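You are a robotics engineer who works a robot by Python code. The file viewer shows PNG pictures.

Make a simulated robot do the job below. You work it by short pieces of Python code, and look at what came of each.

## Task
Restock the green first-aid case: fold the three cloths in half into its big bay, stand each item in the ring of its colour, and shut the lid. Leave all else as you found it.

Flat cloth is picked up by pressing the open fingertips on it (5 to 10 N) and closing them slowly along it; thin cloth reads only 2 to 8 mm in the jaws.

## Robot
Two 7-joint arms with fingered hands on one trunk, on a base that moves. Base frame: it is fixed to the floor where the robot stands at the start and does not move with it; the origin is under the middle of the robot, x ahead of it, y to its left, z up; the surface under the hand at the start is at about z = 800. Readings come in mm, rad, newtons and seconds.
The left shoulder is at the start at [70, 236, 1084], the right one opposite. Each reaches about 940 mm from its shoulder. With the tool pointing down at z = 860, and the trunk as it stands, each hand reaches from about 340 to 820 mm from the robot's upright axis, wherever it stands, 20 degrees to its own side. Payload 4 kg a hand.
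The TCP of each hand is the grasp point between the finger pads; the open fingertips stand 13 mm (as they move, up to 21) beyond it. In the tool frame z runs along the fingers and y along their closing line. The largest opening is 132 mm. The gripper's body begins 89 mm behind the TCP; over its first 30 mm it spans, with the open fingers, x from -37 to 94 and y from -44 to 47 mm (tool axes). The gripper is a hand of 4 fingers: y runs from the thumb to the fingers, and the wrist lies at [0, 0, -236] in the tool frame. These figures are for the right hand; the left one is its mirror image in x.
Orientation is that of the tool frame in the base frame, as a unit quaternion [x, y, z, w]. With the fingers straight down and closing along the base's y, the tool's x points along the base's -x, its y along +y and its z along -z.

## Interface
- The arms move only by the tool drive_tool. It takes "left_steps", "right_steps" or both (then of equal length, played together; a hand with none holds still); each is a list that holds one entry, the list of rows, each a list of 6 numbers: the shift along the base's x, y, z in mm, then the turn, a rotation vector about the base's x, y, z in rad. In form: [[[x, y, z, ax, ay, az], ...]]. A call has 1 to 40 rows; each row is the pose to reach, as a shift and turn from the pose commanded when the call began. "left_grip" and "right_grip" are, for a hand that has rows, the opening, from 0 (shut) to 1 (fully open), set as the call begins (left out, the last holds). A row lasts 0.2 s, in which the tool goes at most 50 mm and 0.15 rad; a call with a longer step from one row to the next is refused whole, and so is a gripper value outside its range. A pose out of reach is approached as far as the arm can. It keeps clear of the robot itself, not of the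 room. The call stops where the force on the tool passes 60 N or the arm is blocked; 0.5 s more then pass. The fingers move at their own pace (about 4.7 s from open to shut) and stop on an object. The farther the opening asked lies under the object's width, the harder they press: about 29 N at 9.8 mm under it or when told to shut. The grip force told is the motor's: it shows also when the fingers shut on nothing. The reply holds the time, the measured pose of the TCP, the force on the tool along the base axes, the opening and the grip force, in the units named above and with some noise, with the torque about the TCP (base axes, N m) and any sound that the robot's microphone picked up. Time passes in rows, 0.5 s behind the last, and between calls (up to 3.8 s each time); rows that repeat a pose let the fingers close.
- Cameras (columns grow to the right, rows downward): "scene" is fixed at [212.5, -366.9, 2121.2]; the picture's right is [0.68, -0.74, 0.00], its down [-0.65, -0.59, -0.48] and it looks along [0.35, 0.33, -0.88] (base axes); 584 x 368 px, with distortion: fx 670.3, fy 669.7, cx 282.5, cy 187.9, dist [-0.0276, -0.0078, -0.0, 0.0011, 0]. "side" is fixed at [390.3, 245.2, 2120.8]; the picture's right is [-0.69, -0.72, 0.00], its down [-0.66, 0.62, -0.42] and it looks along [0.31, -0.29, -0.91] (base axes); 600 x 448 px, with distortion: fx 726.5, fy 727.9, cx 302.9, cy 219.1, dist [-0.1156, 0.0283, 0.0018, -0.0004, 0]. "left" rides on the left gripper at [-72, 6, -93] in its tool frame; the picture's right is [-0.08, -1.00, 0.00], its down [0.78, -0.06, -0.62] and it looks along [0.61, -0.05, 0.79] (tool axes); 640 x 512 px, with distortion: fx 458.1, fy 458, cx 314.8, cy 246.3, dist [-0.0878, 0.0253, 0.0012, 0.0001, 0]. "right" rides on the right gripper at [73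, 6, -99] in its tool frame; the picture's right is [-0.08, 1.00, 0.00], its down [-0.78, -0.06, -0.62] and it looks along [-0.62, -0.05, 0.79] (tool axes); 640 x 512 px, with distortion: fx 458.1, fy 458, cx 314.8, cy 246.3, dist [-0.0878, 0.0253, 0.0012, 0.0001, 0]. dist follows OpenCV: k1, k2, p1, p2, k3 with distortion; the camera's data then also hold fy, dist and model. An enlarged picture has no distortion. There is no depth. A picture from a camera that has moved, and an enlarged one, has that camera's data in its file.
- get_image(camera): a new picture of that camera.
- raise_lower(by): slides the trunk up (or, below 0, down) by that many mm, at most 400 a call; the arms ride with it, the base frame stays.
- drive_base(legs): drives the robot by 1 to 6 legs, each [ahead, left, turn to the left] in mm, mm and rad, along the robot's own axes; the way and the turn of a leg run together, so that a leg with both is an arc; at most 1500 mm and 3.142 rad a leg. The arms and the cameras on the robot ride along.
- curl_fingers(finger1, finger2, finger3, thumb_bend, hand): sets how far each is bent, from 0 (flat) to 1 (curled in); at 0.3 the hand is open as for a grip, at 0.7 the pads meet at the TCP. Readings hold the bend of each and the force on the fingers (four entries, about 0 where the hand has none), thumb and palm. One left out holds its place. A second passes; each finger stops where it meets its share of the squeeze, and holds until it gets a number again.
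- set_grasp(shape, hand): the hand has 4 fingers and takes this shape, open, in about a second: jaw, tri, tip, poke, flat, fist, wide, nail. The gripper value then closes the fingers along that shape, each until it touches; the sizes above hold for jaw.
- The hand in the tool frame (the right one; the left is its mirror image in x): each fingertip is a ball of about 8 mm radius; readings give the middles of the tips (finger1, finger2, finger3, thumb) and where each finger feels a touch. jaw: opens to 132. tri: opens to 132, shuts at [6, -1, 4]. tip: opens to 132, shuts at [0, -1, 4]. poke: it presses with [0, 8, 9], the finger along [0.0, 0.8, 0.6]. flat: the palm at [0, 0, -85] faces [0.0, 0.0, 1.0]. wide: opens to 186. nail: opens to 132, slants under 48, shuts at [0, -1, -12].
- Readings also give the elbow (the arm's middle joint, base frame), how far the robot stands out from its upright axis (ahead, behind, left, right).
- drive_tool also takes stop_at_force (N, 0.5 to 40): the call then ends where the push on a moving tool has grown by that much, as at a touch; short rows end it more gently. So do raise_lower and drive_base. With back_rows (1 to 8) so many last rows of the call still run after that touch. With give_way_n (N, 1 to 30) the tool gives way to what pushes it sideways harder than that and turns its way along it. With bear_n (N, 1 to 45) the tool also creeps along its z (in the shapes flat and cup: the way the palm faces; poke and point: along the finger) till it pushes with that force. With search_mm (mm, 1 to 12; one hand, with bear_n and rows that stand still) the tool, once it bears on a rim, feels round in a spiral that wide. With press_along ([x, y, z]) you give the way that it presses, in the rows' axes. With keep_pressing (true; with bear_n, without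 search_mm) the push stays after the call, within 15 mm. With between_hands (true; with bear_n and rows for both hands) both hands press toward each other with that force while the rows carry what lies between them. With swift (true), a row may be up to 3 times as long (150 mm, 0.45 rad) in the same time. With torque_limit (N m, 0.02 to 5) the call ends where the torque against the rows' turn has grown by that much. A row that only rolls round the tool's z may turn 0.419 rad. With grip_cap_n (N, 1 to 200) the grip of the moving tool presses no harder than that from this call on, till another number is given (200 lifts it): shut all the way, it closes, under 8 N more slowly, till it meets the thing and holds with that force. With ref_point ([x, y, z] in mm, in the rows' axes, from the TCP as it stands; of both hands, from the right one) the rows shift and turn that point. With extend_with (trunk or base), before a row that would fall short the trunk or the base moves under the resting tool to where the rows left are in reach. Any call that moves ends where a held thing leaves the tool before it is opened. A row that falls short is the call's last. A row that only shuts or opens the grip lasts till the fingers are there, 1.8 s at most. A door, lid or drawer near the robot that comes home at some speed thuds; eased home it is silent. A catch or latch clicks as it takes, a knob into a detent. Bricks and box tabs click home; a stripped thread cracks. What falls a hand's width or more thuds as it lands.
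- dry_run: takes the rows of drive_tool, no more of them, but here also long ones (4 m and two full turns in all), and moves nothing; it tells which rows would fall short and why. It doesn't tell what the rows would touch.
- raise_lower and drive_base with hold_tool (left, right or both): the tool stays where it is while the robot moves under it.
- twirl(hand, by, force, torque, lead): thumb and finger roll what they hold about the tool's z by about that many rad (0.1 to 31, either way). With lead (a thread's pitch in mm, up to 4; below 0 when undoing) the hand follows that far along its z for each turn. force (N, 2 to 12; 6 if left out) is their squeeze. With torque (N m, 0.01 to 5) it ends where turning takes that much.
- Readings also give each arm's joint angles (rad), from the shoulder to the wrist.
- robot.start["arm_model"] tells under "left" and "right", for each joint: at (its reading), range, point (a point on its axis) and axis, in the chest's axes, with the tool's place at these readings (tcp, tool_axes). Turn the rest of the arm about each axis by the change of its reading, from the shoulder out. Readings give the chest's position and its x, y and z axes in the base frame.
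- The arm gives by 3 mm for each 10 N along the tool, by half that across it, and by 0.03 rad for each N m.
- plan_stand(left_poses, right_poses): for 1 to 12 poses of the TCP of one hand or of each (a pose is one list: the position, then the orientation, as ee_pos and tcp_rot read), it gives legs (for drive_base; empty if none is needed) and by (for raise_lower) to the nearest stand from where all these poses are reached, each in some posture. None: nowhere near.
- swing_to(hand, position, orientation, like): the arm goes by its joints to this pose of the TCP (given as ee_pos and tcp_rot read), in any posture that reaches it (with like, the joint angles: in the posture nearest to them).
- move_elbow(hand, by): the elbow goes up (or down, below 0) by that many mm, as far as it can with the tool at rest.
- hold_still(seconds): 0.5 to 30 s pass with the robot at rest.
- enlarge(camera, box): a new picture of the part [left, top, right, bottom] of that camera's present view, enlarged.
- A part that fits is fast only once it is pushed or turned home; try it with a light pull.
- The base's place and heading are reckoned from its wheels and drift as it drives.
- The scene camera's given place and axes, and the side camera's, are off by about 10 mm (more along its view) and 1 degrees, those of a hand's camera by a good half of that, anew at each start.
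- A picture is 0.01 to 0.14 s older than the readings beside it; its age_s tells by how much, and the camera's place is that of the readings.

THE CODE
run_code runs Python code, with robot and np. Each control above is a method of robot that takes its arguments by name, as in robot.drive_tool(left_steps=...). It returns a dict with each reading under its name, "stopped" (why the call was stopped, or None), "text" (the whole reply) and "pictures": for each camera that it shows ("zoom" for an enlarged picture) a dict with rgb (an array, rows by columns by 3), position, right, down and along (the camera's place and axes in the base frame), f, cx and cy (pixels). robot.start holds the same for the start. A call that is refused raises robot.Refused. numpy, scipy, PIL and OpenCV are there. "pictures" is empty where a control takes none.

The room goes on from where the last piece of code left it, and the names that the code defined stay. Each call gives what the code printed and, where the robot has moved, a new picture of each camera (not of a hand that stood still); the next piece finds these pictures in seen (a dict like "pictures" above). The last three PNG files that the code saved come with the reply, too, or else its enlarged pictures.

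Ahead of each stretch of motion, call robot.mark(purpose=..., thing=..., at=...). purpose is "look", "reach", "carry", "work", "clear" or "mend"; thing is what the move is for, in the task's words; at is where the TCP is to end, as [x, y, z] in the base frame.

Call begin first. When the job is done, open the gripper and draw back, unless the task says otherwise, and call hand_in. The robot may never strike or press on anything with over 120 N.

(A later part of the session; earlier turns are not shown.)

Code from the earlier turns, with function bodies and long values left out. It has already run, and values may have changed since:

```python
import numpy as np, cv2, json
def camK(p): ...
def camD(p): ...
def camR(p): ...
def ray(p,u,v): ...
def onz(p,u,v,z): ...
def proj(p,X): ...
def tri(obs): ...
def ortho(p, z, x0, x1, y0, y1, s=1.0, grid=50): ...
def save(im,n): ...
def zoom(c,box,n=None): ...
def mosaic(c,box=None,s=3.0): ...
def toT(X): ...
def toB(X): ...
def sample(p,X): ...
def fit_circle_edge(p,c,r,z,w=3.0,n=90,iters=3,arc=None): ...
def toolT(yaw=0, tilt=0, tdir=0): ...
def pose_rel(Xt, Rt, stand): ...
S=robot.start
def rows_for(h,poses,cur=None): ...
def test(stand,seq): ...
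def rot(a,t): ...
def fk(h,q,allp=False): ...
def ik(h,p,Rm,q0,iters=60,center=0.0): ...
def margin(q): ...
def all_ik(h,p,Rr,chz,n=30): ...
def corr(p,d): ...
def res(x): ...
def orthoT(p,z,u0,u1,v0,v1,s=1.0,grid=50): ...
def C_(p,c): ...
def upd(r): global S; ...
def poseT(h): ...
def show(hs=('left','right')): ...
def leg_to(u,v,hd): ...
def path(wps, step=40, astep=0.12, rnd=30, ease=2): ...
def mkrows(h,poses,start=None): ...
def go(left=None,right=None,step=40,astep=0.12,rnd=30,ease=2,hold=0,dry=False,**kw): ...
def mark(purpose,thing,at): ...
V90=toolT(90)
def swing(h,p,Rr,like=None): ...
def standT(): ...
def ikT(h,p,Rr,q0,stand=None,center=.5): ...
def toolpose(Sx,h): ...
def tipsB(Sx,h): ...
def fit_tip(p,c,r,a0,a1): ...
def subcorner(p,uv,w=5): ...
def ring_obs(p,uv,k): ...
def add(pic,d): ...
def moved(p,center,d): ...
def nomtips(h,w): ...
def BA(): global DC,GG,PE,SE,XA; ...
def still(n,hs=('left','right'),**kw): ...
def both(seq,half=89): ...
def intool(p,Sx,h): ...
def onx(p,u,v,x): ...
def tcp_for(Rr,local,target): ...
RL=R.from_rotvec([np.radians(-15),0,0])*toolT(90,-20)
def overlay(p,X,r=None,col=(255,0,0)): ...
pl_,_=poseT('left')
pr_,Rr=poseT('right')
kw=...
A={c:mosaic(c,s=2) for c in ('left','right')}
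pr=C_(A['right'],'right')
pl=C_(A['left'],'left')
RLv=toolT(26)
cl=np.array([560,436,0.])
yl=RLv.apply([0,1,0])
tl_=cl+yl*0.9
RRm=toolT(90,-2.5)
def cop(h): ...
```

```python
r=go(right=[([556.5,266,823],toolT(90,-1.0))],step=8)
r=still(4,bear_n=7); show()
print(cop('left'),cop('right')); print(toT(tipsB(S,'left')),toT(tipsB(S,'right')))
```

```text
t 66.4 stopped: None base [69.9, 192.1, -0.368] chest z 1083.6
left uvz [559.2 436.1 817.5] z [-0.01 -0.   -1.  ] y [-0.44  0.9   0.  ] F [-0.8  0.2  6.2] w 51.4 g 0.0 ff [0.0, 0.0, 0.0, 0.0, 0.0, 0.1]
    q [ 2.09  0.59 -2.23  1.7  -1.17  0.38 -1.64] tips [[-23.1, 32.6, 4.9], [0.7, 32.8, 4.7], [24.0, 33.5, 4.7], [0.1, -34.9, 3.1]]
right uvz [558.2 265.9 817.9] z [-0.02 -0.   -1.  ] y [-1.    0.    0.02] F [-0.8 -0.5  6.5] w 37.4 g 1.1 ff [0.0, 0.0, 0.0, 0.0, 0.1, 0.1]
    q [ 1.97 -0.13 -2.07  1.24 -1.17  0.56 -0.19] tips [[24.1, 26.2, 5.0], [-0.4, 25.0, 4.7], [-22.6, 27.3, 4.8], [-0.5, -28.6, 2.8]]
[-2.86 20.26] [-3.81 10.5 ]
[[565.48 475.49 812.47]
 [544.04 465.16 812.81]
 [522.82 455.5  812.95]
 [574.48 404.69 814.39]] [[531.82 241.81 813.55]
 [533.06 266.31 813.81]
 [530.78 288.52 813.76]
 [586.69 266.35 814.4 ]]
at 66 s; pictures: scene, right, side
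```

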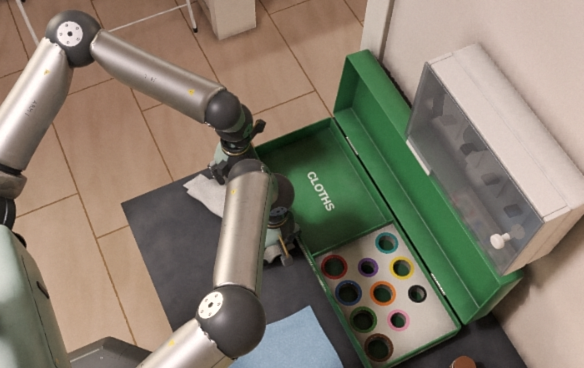

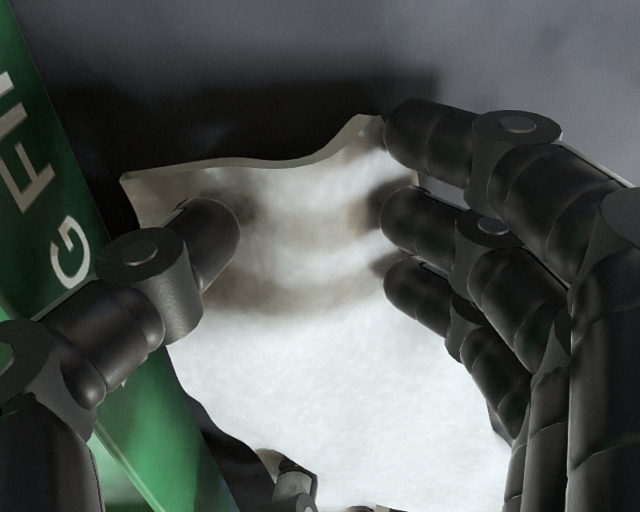

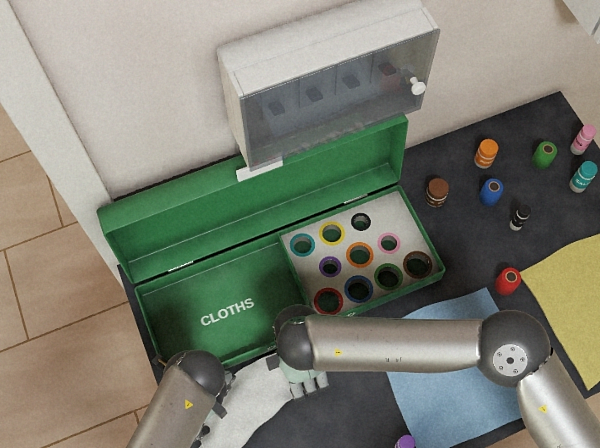

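```python
d=-yl*28
rows=[[float(a) for a in np.r_[toB(d*min(1,(i+1)/8)),0,0,0]] for i in range(10)]
r=upd(robot.drive_tool(left_steps=[rows],right_steps=[[[0.]*6]*10],left_grip=0,right_grip=0,bear_n=7,grip_cap_n=12)); show()
```

```text
t 68.9 stopped: None base [69.9, 192.0, -0.368] chest z 1083.6
left uvz [571.4 411.3 817.9] z [-0.  0. -1.] y [-0.44  0.9   0.  ] F [-1.9  1.2  7.5] w 11.8 g 0.0 ff [0.1, 0.0, 0.1, 0.0, 0.0, 0.0]
    q [ 2.07  0.52 -2.21  1.64 -1.17  0.4  -1.62] tips [[-23.6, 10.1, 6.0], [0.0, 29.7, 6.7], [22.8, 33.2, 6.0], [-0.6, -9.0, 3.8]]
right uvz [555.5 266.4 817.3] z [-0.03  0.   -1.  ] y [-1.   -0.    0.03] F [-4.6  1.1  7.4] w 15.8 g 11.9 ff [0.0, 0.0, 0.0, 0.0, 0.1, 0.0]
    q [ 1.96 -0.12 -2.07  1.25 -1.17  0.57 -0.19] tips [[23.5, 10.1, 3.1], [-0.1, 16.9, 5.0], [-22.2, 14.1, 3.7], [-0.4, -11.0, 1.1]]
at 69 s; pictures: scene, right, left, side
```

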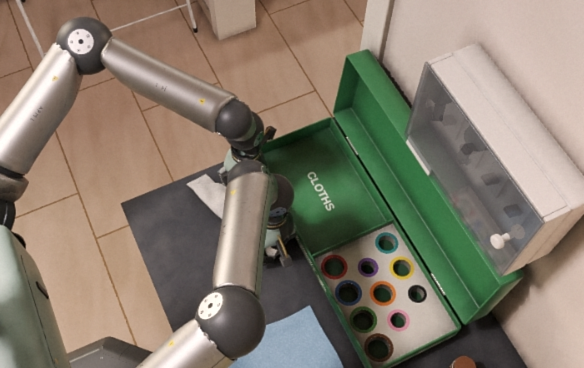

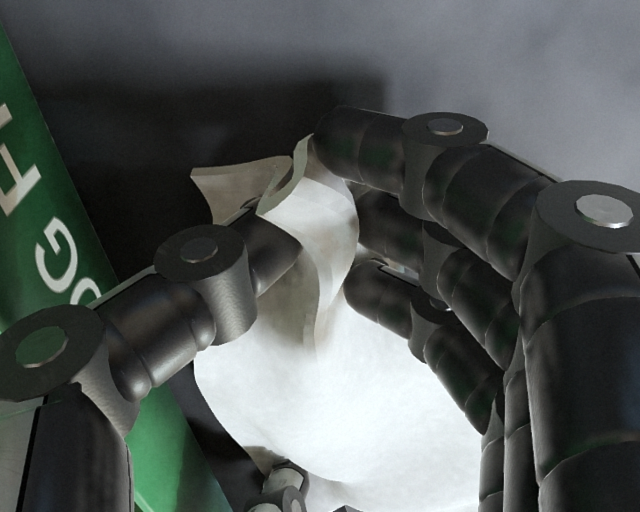

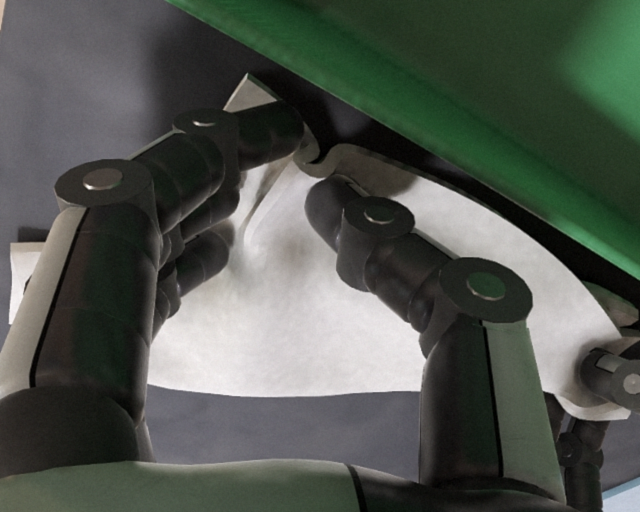

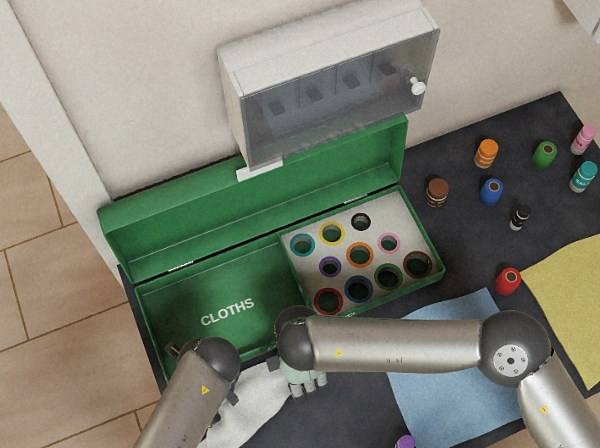

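```python
r=still(5,hs=('left',),left_grip=0,bear_n=6,grip_cap_n=20); show()
print(r['text'][-900:])
```

```text
t 70.5 stopped: None base [69.8, 192.1, -0.368] chest z 1083.7
left uvz [570.9 411.5 816.1] z [-0.  0. -1.] y [-0.43  0.9   0.  ] F [-0.5  0.9  6.2] w 5.2 g 20.1 ff [0.0, 0.1, 0.1, 0.0, 0.0, 0.1]
    q [ 2.06  0.52 -2.21  1.64 -1.17  0.39 -1.62] tips [[-22.6, -0.4, 3.2], [0.2, 24.0, 5.1], [22.8, 22.4, 4.0], [-0.5, 3.4, -1.0]]
right uvz [555.1 266.5 817.8] z [-0.03  0.   -1.  ] y [-1.   -0.    0.03] F [-5.4  0.4  8.8] w 12.0 g 12.2 ff [0.0, 0.0, 0.1, 0.0, 0.0, 0.0]
    q [ 1.96 -0.12 -2.07  1.25 -1.17  0.57 -0.2 ] tips [[22.9, 9.0, 3.9], [0.6, 17.4, 6.3], [-23.4, 14.8, 5.1], [-0.4, -11.0, 1.1]]
ft_elbow: [543.8, 417.8, 1215.9]
right_ee_pos: [614.0, 46.9, 817.8]
right_tcp_rot: [-0.566, 0.825, 0.013, -0.008]
right_contact_force: [-4.9, 2.3, 8.8]
right_mean force: [-4.92, 2.16, 8.78]
right_moment: [0.17, 0.18, 0.1]
right_grip_width: 12.0
right_grasp_force: 12.2
right_shape: jaw
right_bend: [0.7, 0.64, 0.66, 0.67]
right_finger forces: [0.0, 0.0, 0.1, 0.0, 0.0, 0.0]
right_fingertips: [[22.9, 9.0, 3.9], [0.6, 17.4, 6.3], [-23.4, 14.8, 5.1], [-0.4, -11.0, 1.1]]
right_joint angles: [1.963, -0.124, -2.066, 1.246, -1.173, 0.569, -0.195]
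right_elbow: [377.0, -109.0, 1200.0]
left joints allow a turn about the tool's z of: [1.396, -4.712]
trunk travel left (down, up): [-563.0, 377.0]
robot x, y, heading: [69.8, 192.1, -0.368]
stands out: [660.0, 290.0, 470.0, 300.0]
chest position: [75.2, 187.9, 1083.7]
chest axes: [[0.9311, -0.3647, -0.002], [0.3647, 0.9311, -0.001], [0.0022, 0.0002, 1.0]]
at 70 s; pictures: scene, right, left, side
```

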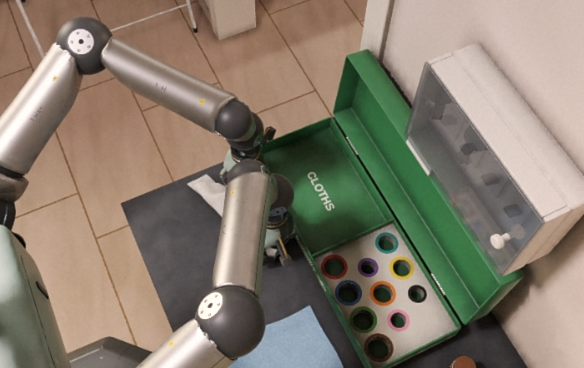

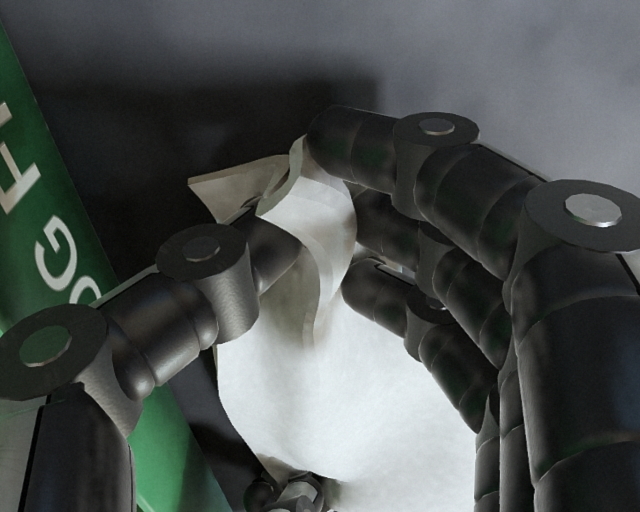

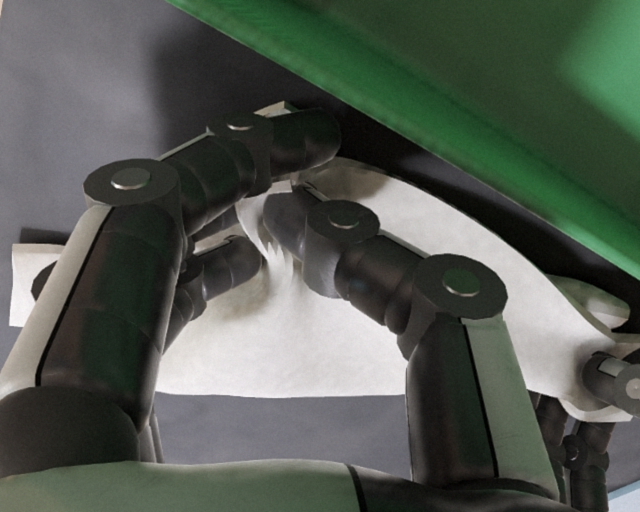

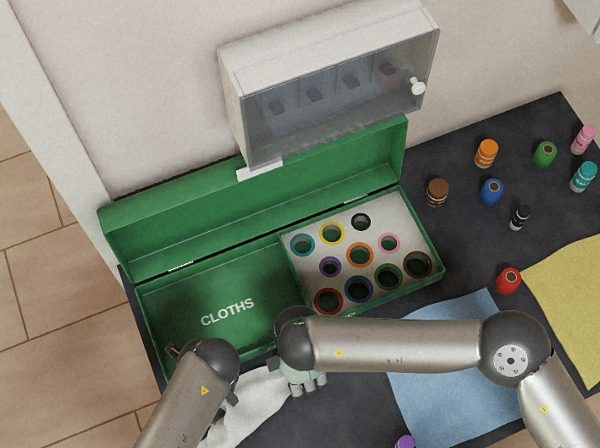

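```python
pl_,Rl=poseT('left'); pr_,Rr=poseT('right')
kw=dict(left=[(pl_+[-8,0,40],Rl),([470,405,1030],toolT(35))],right=[(pr_+[-8,0,40],Rr),([465,258,1020],V90)])
go(**kw,step=22,dry=True)
mark('mend','white cloth',[465,258,1020])
r=go(**kw,step=22,ease=3,grip_cap_n=13); show()
```

```text
13 rows; ['every row is in reach', 'left fingertips at the last pose, as now bent (base frame): [[608.0, 212.0, 1025.0], [580.0, 230.0, 1022.0], [558.0, 222.0, 1023.0], [585.0, 210.0, 1029.0]]']
t 73.7 stopped: None base [69.9, 192.1, -0.368] chest z 1083.2
left uvz [ 471.2  404.8 1027.6] z [ 0.   -0.01 -1.  ] y [-0.57  0.82 -0.01] F [-0.7 -0.4 -0.3] w 0.8 g 12.9 ff [0.1, 0.1, 0.0, 0.1, 0.0, 0.0]
    q [ 2.63  0.56 -2.21  1.89 -1.33  0.81 -1.39] tips [[-22.3, -2.0, 2.8], [0.5, 25.3, 5.4], [23.1, 20.3, 4.7], [-0.1, 4.2, 0.0]]
right uvz [ 467.5  257.7 1016.7] z [ 0.01 -0.01 -1.  ] y [-1.    0.01 -0.01] F [-0.   0.3 -0.2] w 10.8 g 12.9 ff [0.0, 0.0, 0.1, 0.1, 0.0, 0.0]
    q [ 2.45 -0.01 -1.95  1.55 -1.2   0.88 -0.01] tips [[22.9, 9.0, 3.9], [-0.4, 14.9, 5.5], [-22.6, 10.3, 3.8], [-0.4, -11.0, 1.1]]
at 74 s; pictures: scene, right, left, side
```

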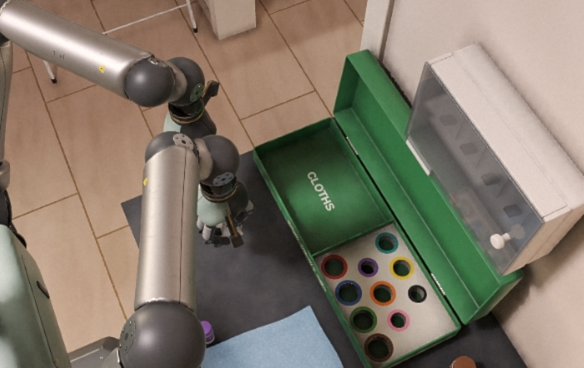

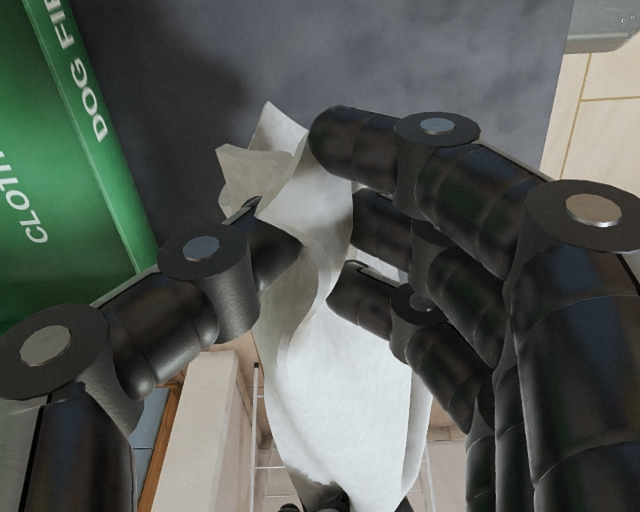

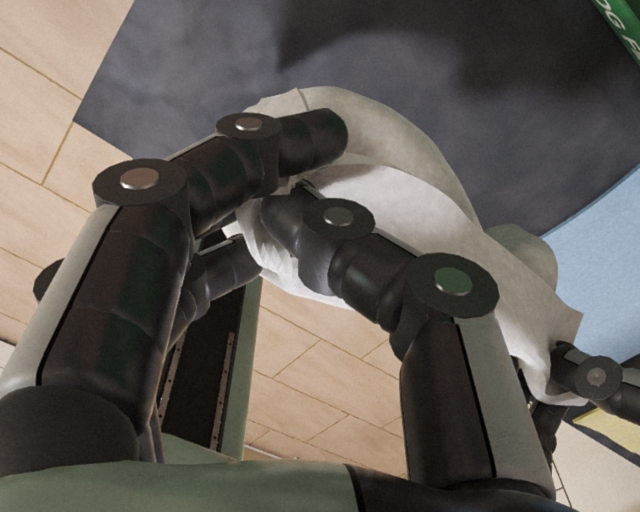

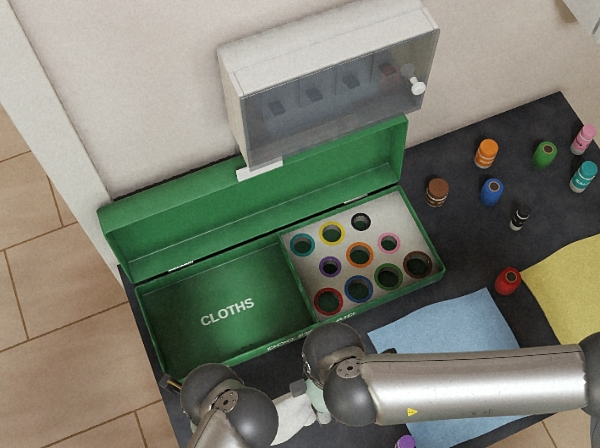

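```python
a=zoom('right',[180,60,480,512],'a.png'); b=zoom('left',[190,60,640,430],'b.png'); c=zoom('scene',[130,130,290,290],'c.png')
```

```text
at 76 s; pictures: a.png, b.png, c.png
```

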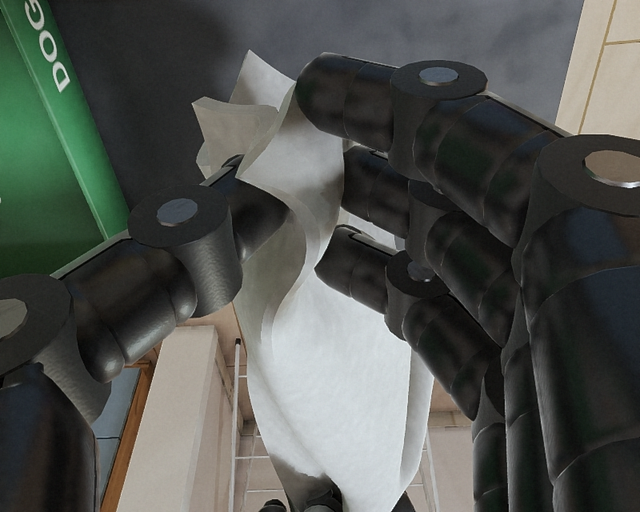

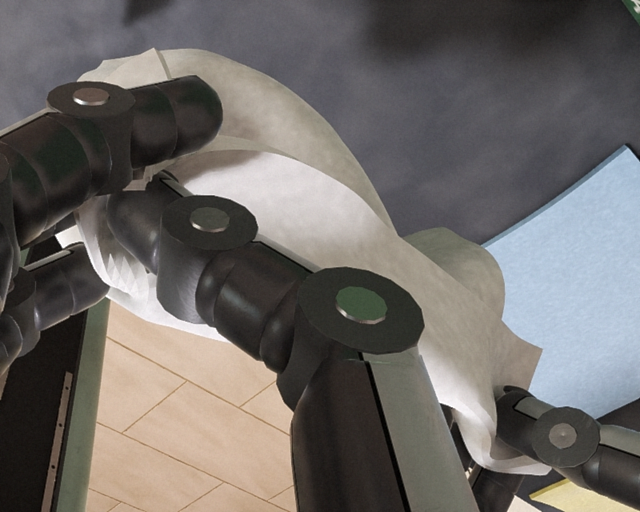

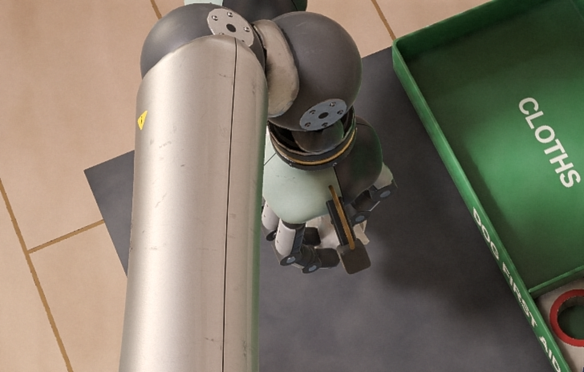

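```python
RL35=toolT(35)
kw=dict(left=[([385,398,1035],RL35),([385,398,1015],RL35),([480,400,905],toolT(30)),([572,402,832],toolT(26))],right=[([365,245,1015],V90),([365,245,992],V90),([460,245,890],V90),([548,245,832],V90)])
go(**kw,step=22,dry=True)
```

```text
20 rows; ['every row is in reach', 'left fingertips at the last pose, as now bent (base frame): [[702.0, 167.0, 829.0], [676.0, 192.0, 826.0], [654.0, 185.0, 828.0], [678.0, 171.0, 832.0]]']
at 76 s; pictures: scene, side
```

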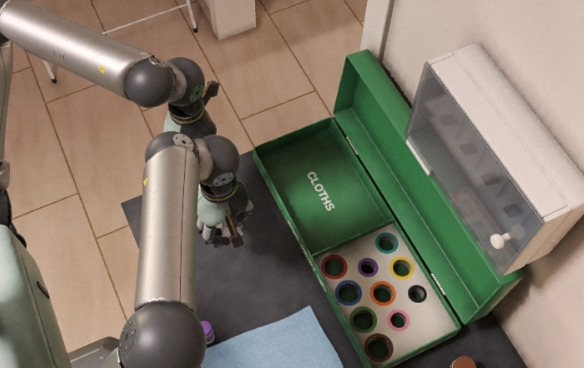

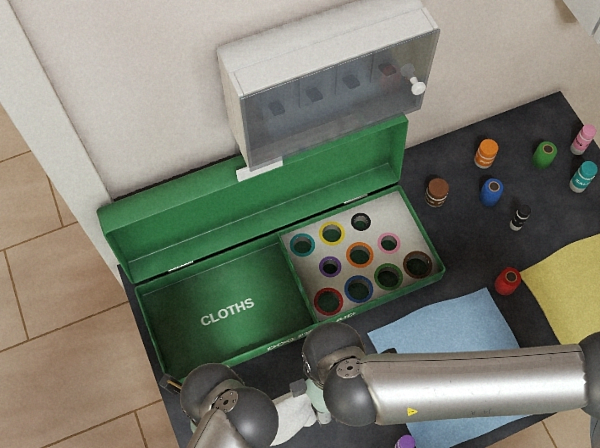

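```python
kw=dict(left=[([385,398,1035],RL35),([385,398,1015],RL35),([480,399,905],toolT(30)),([572,400,832],toolT(26))],right=[([365,251,1015],V90),([365,251,992],V90),([460,251,890],V90),([548,251,832],V90)])
mark('mend','white cloth',[548,251,832])
r=go(**kw,step=22,rnd=15,ease=3); show()
zoom('scene',[110,130,330,330],'a.png');
```

```text
t 80.5 stopped: None base [69.8, 192.1, -0.368] chest z 1083.2
left uvz [571.4 399.8 832.2] z [ 0.  0. -1.] y [-0.44  0.9  -0.  ] F [-0.6 -0.9  0.3] w 0.8 g 12.9 ff [0.1, 0.1, 0.0, 0.0, 0.0, 0.0]
    q [ 2.12  0.49 -2.23  1.66 -1.15  0.44 -1.58] tips [[-22.3, -2.0, 2.8], [0.5, 25.3, 5.4], [23.1, 20.3, 4.7], [-0.1, 5.6, 0.0]]
right uvz [548.4 250.8 832.1] z [-0. -0. -1.] y [-1. -0.  0.] F [-0.3  0.4  0.2] w 10.7 g 13.2 ff [0.0, 0.1, 0.0, 0.0, 0.0, 0.0]
    q [ 2.08 -0.08 -2.14  1.41 -1.04  0.59 -0.07] tips [[22.9, 9.0, 3.9], [-0.4, 14.9, 5.5], [-22.6, 10.3, 3.8], [-0.4, -11.0, 1.1]]
at 80 s; pictures: scene, right, left, side, a.png
```

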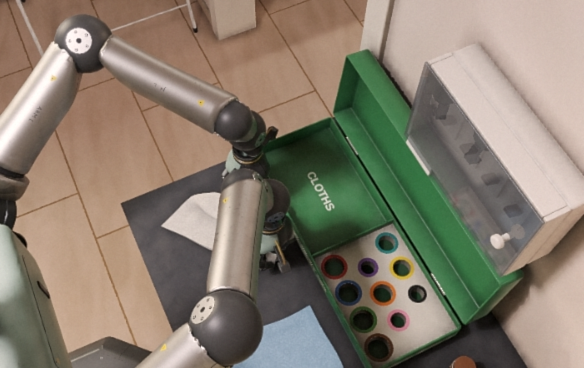

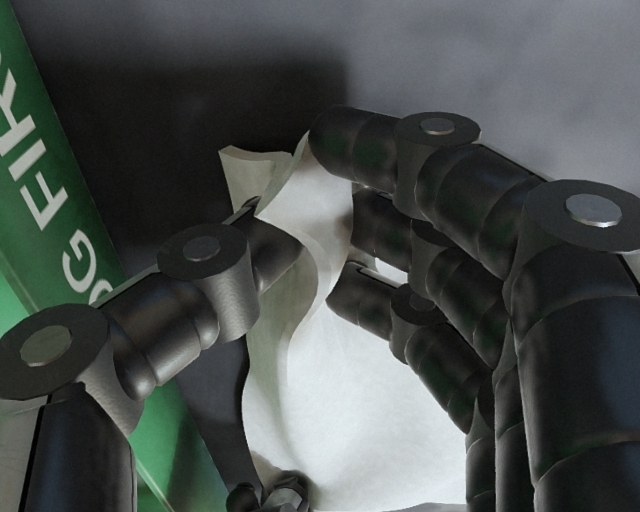

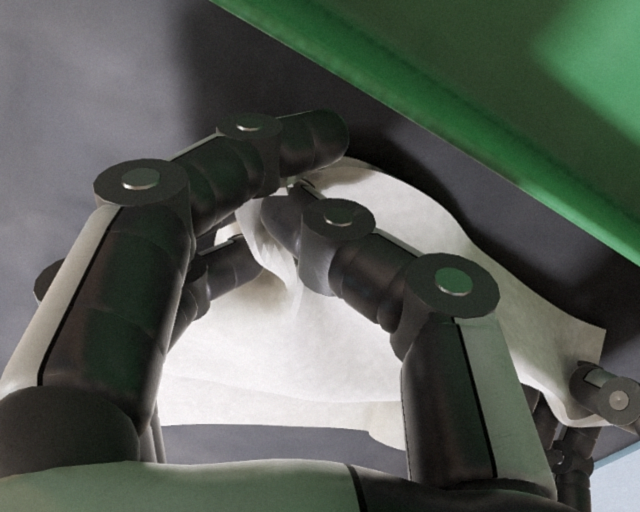

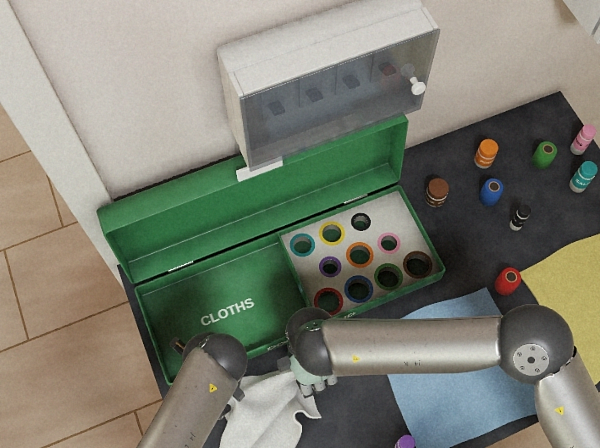

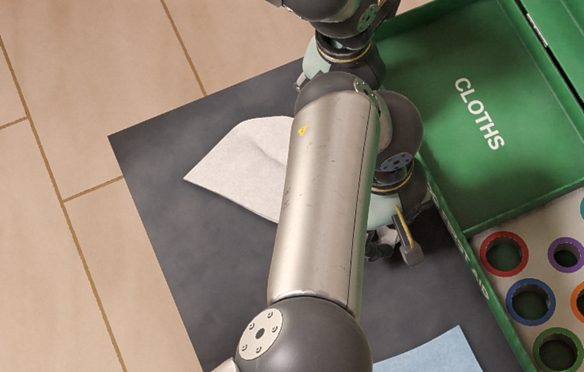

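```python
A={'scene':mosaic('scene',[140,140,320,285],s=5),'side':mosaic('side',[190,340,350,448],s=6),'left':mosaic('left',s=2)}; SA=dict(S)
save(orthoT(C_(A['scene'],'scene'),806,320,640,190,530,3,25),'a.png');save(A['side']['rgb'],'b.png');save(A['left']['rgb'],'c.png')
```

```text
at 80 s; pictures: a.png, b.png, c.png
```

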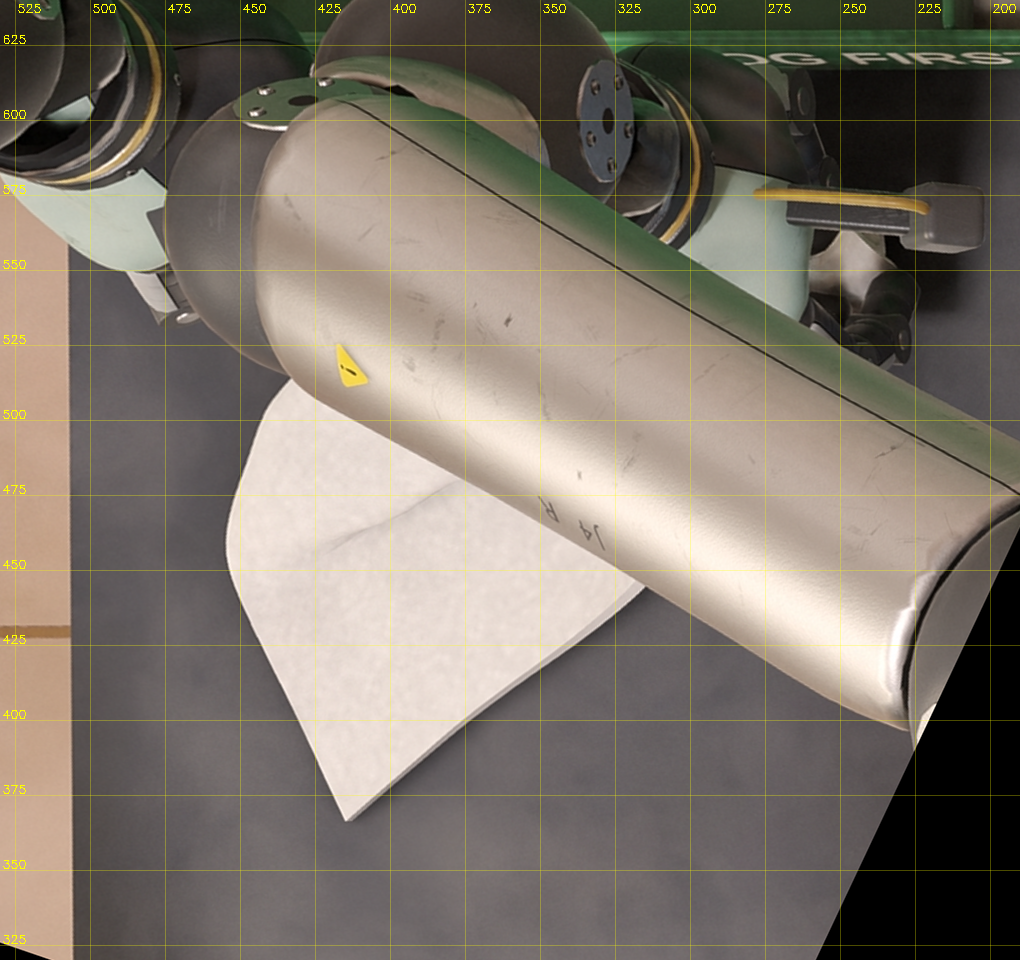

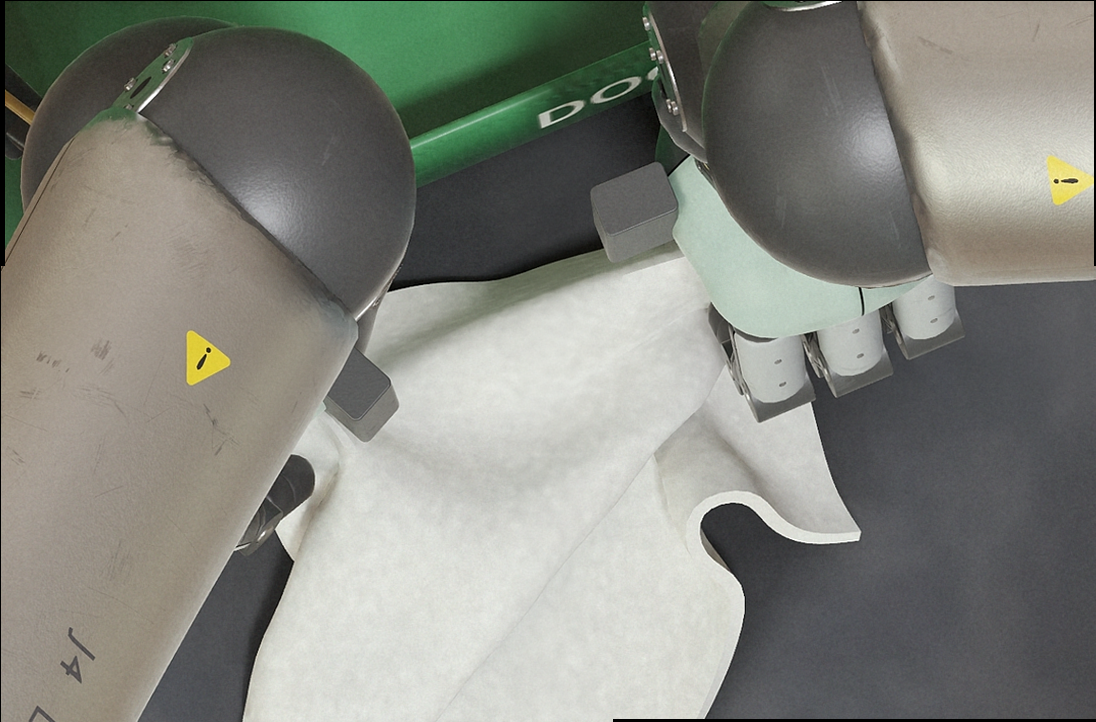

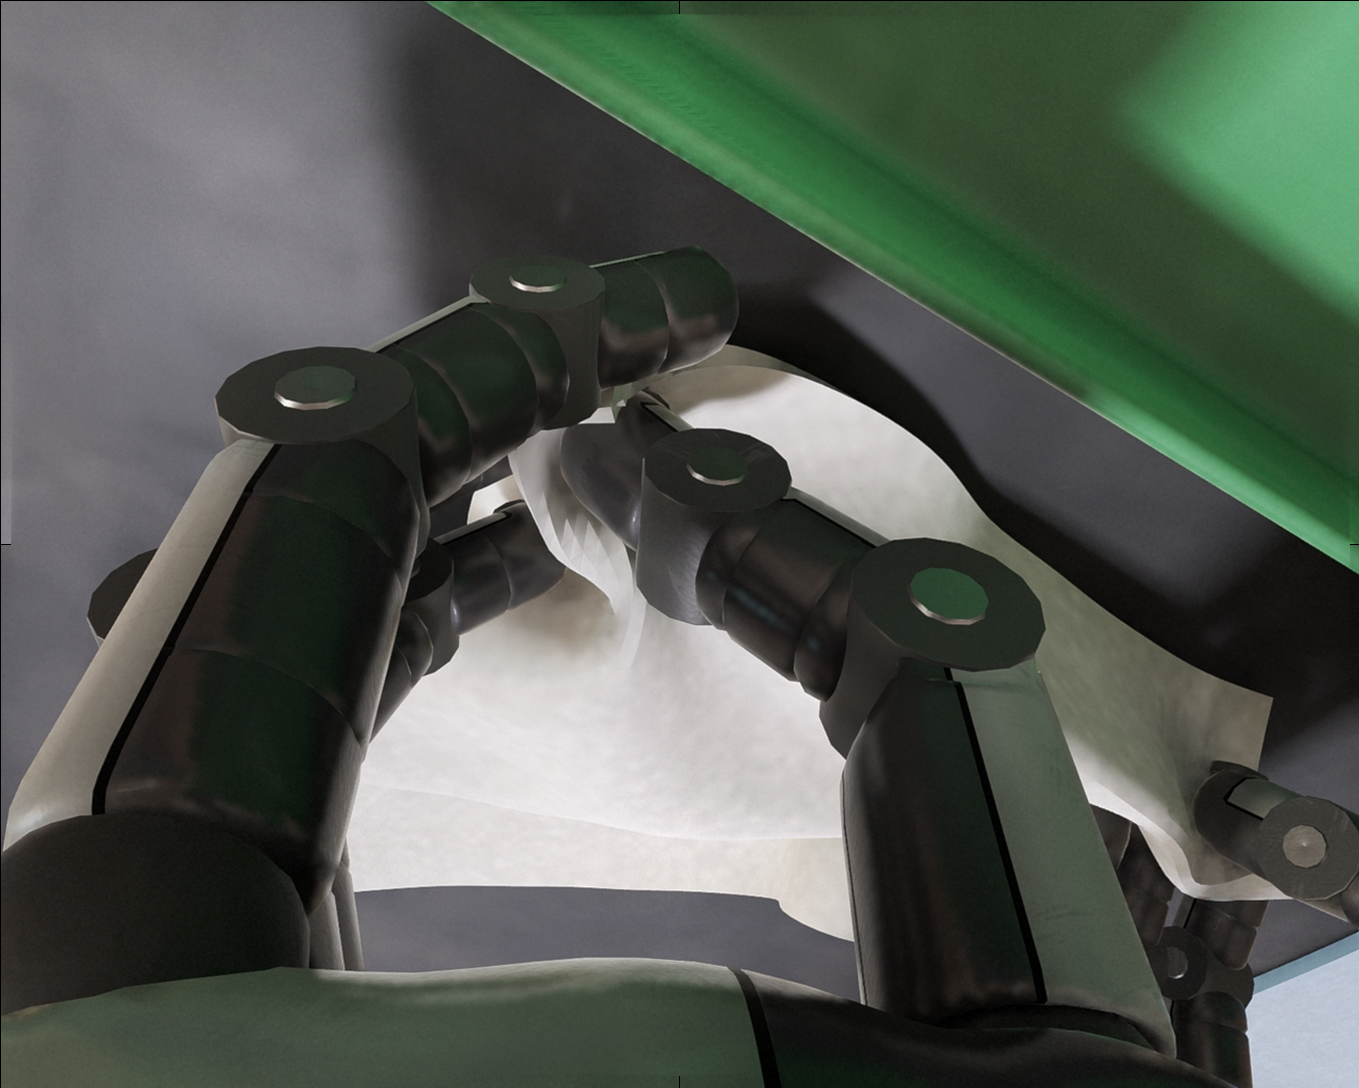

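```python
pl_,Rl=poseT('left'); pr_,Rr=poseT('right')
mark('mend','white cloth',[480,275,900])
r=still(4,left_grip=50/132,right_grip=50/132)
kw=dict(left=[(pl_+[0,0,45],Rl),([520,410,905],toolT(55)),([425,405,905],toolT(100))],right=[(pr_+[0,0,45],Rr),([520,255,905],V90),([480,262,905],V90)])
r=go(**kw,step=28,rnd=20); show()
A={c:mosaic(c,s=2) for c in ('left','right')}; SA=dict(S); A['side']=mosaic('side',[190,340,350,448],s=6)
save(A['left']['rgb'],'a.png');save(A['right']['rgb'],'b.png');save(A['side']['rgb'],'c.png')
```

```text
t 85.5 stopped: None base [69.9, 192.1, -0.368] chest z 1084.2
left uvz [425.5 405.  904.9] z [ 0. -0. -1.] y [-0.98 -0.17 -0.  ] F [-0.2  0.  -0.1] w 49.5 g 0.0 ff [0.0, 0.1, 0.0, 0.0, 0.0, 0.0]
    q [ 2.38  0.74 -2.1   2.22 -1.26  0.48 -0.  ] tips [[-22.7, 33.3, 4.1], [-0.6, 34.0, 4.7], [23.5, 33.1, 6.1], [-0.8, -35.8, 5.0]]
right uvz [479.9 262.1 905. ] z [ 0. -0. -1.] y [-1. -0. -0.] F [0.2 0.2 0.1] w 49.4 g 0.1 ff [0.1, 0.1, 0.0, 0.0, 0.0, 0.1]
    q [ 2.23 -0.02 -1.98  1.63 -1.11  0.64  0.08] tips [[23.5, 33.5, 4.6], [-0.2, 32.3, 5.5], [-22.5, 33.6, 4.9], [-0.1, -34.0, 4.0]]
at 86 s; pictures: scene, right, left, side, a.png, b.png, c.png
```

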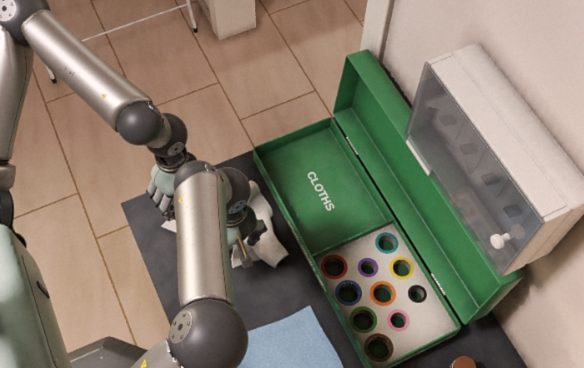

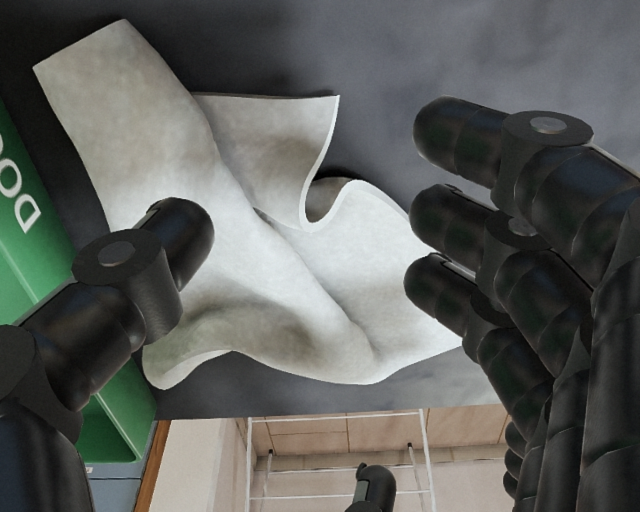

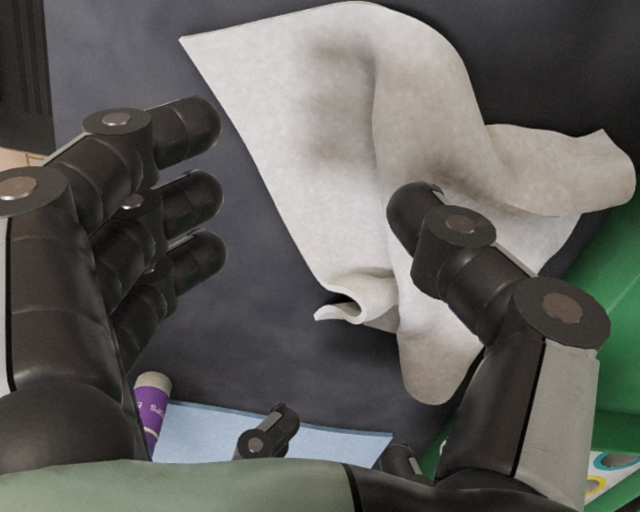

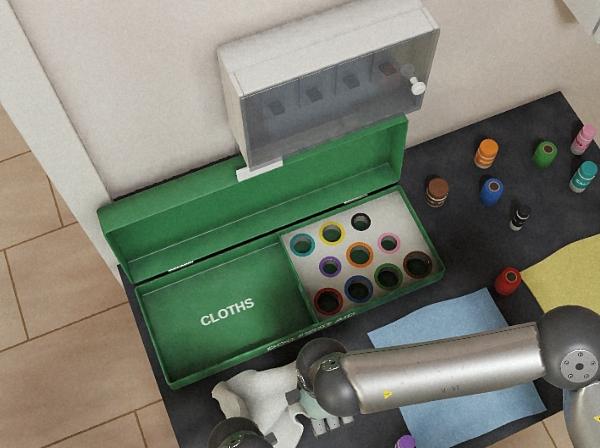

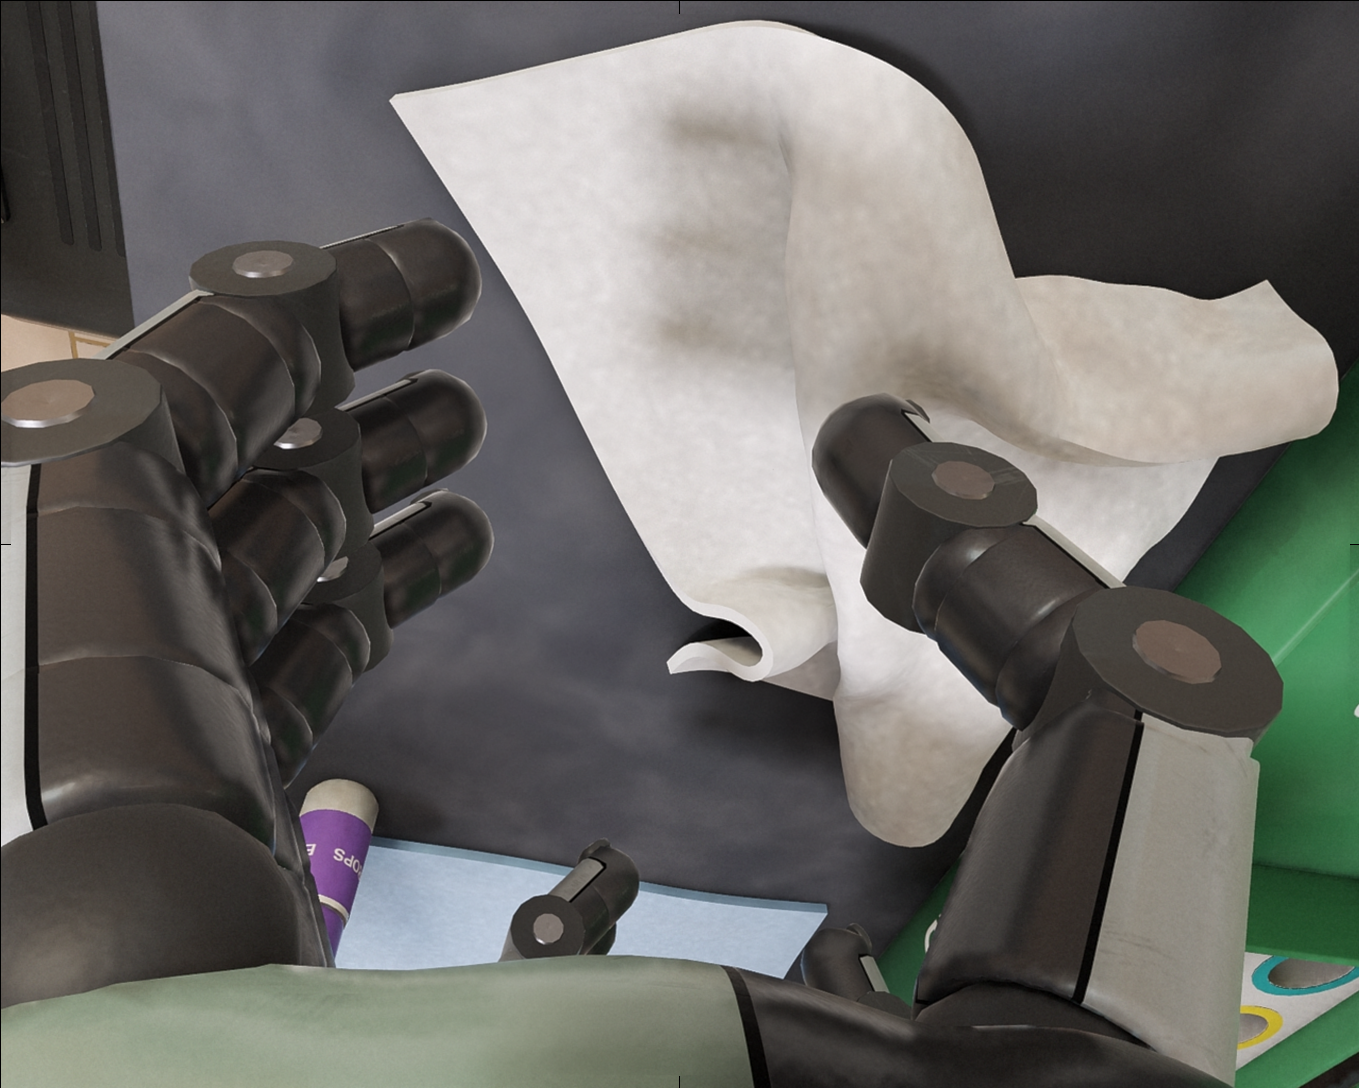

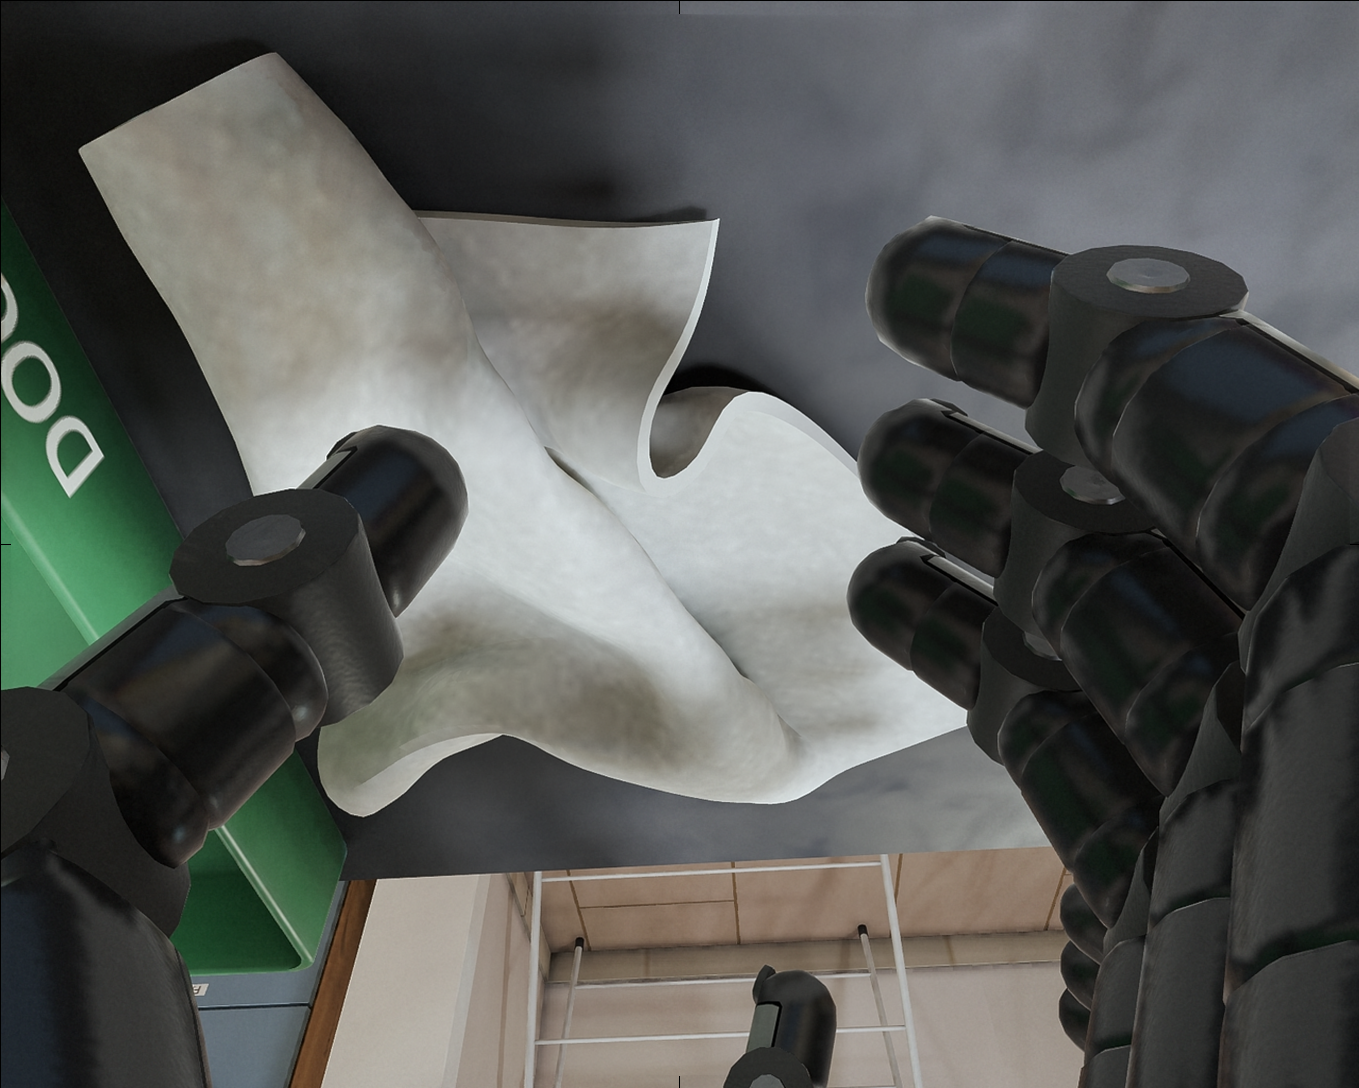

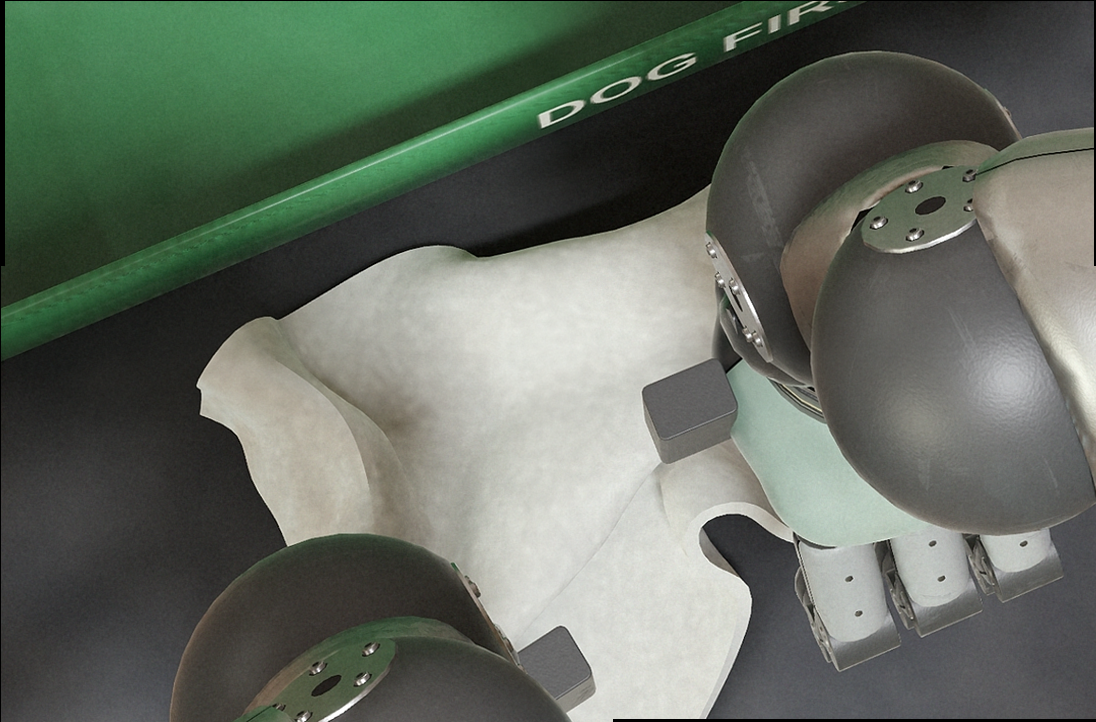

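```python
pr=C_(A['right'],'right'); pl=C_(A['left'],'left'); pd=C_(A['side'],'side')
for nm,o in {'NR':[(pr,718,220),(pl,670,672)],'wavecrest':[(pr,655,490),(pl,757,680),(pd,725,503)],'wavefoot':[(pr,750,395),(pl,688,605),(pd,750,595)],'FR':[(pr,80,150),(pl,940,840)],'FLtip':[(pl,1268,281),(pd,200,413)]}.items():
    X,e=tri(o); print(nm,toT(X),np.round(e,1))
print('NL',toT(onz(pl,390,99,806)))
save(orthoT(pl,806,340,620,230,490,4,25),'a.png');save(orthoT(pr,806,340,620,210,470,4,25),'b.png')
```

```text
NR [467.4  260.88 810.09] [1.1 1.1]
wavecrest [483.81 297.91 846.68] [3.2 3.8 4.6]
wavefoot [463.16 297.02 817.55] [1.  1.2 1.7]
FR [571.97 230.98 838.8 ] [1.8 1.8]
FLtip [579.32 425.98 799.8 ] [0.3 0.3]
NL [363.4 416.3 806. ]
at 86 s; pictures: a.png, b.png
```

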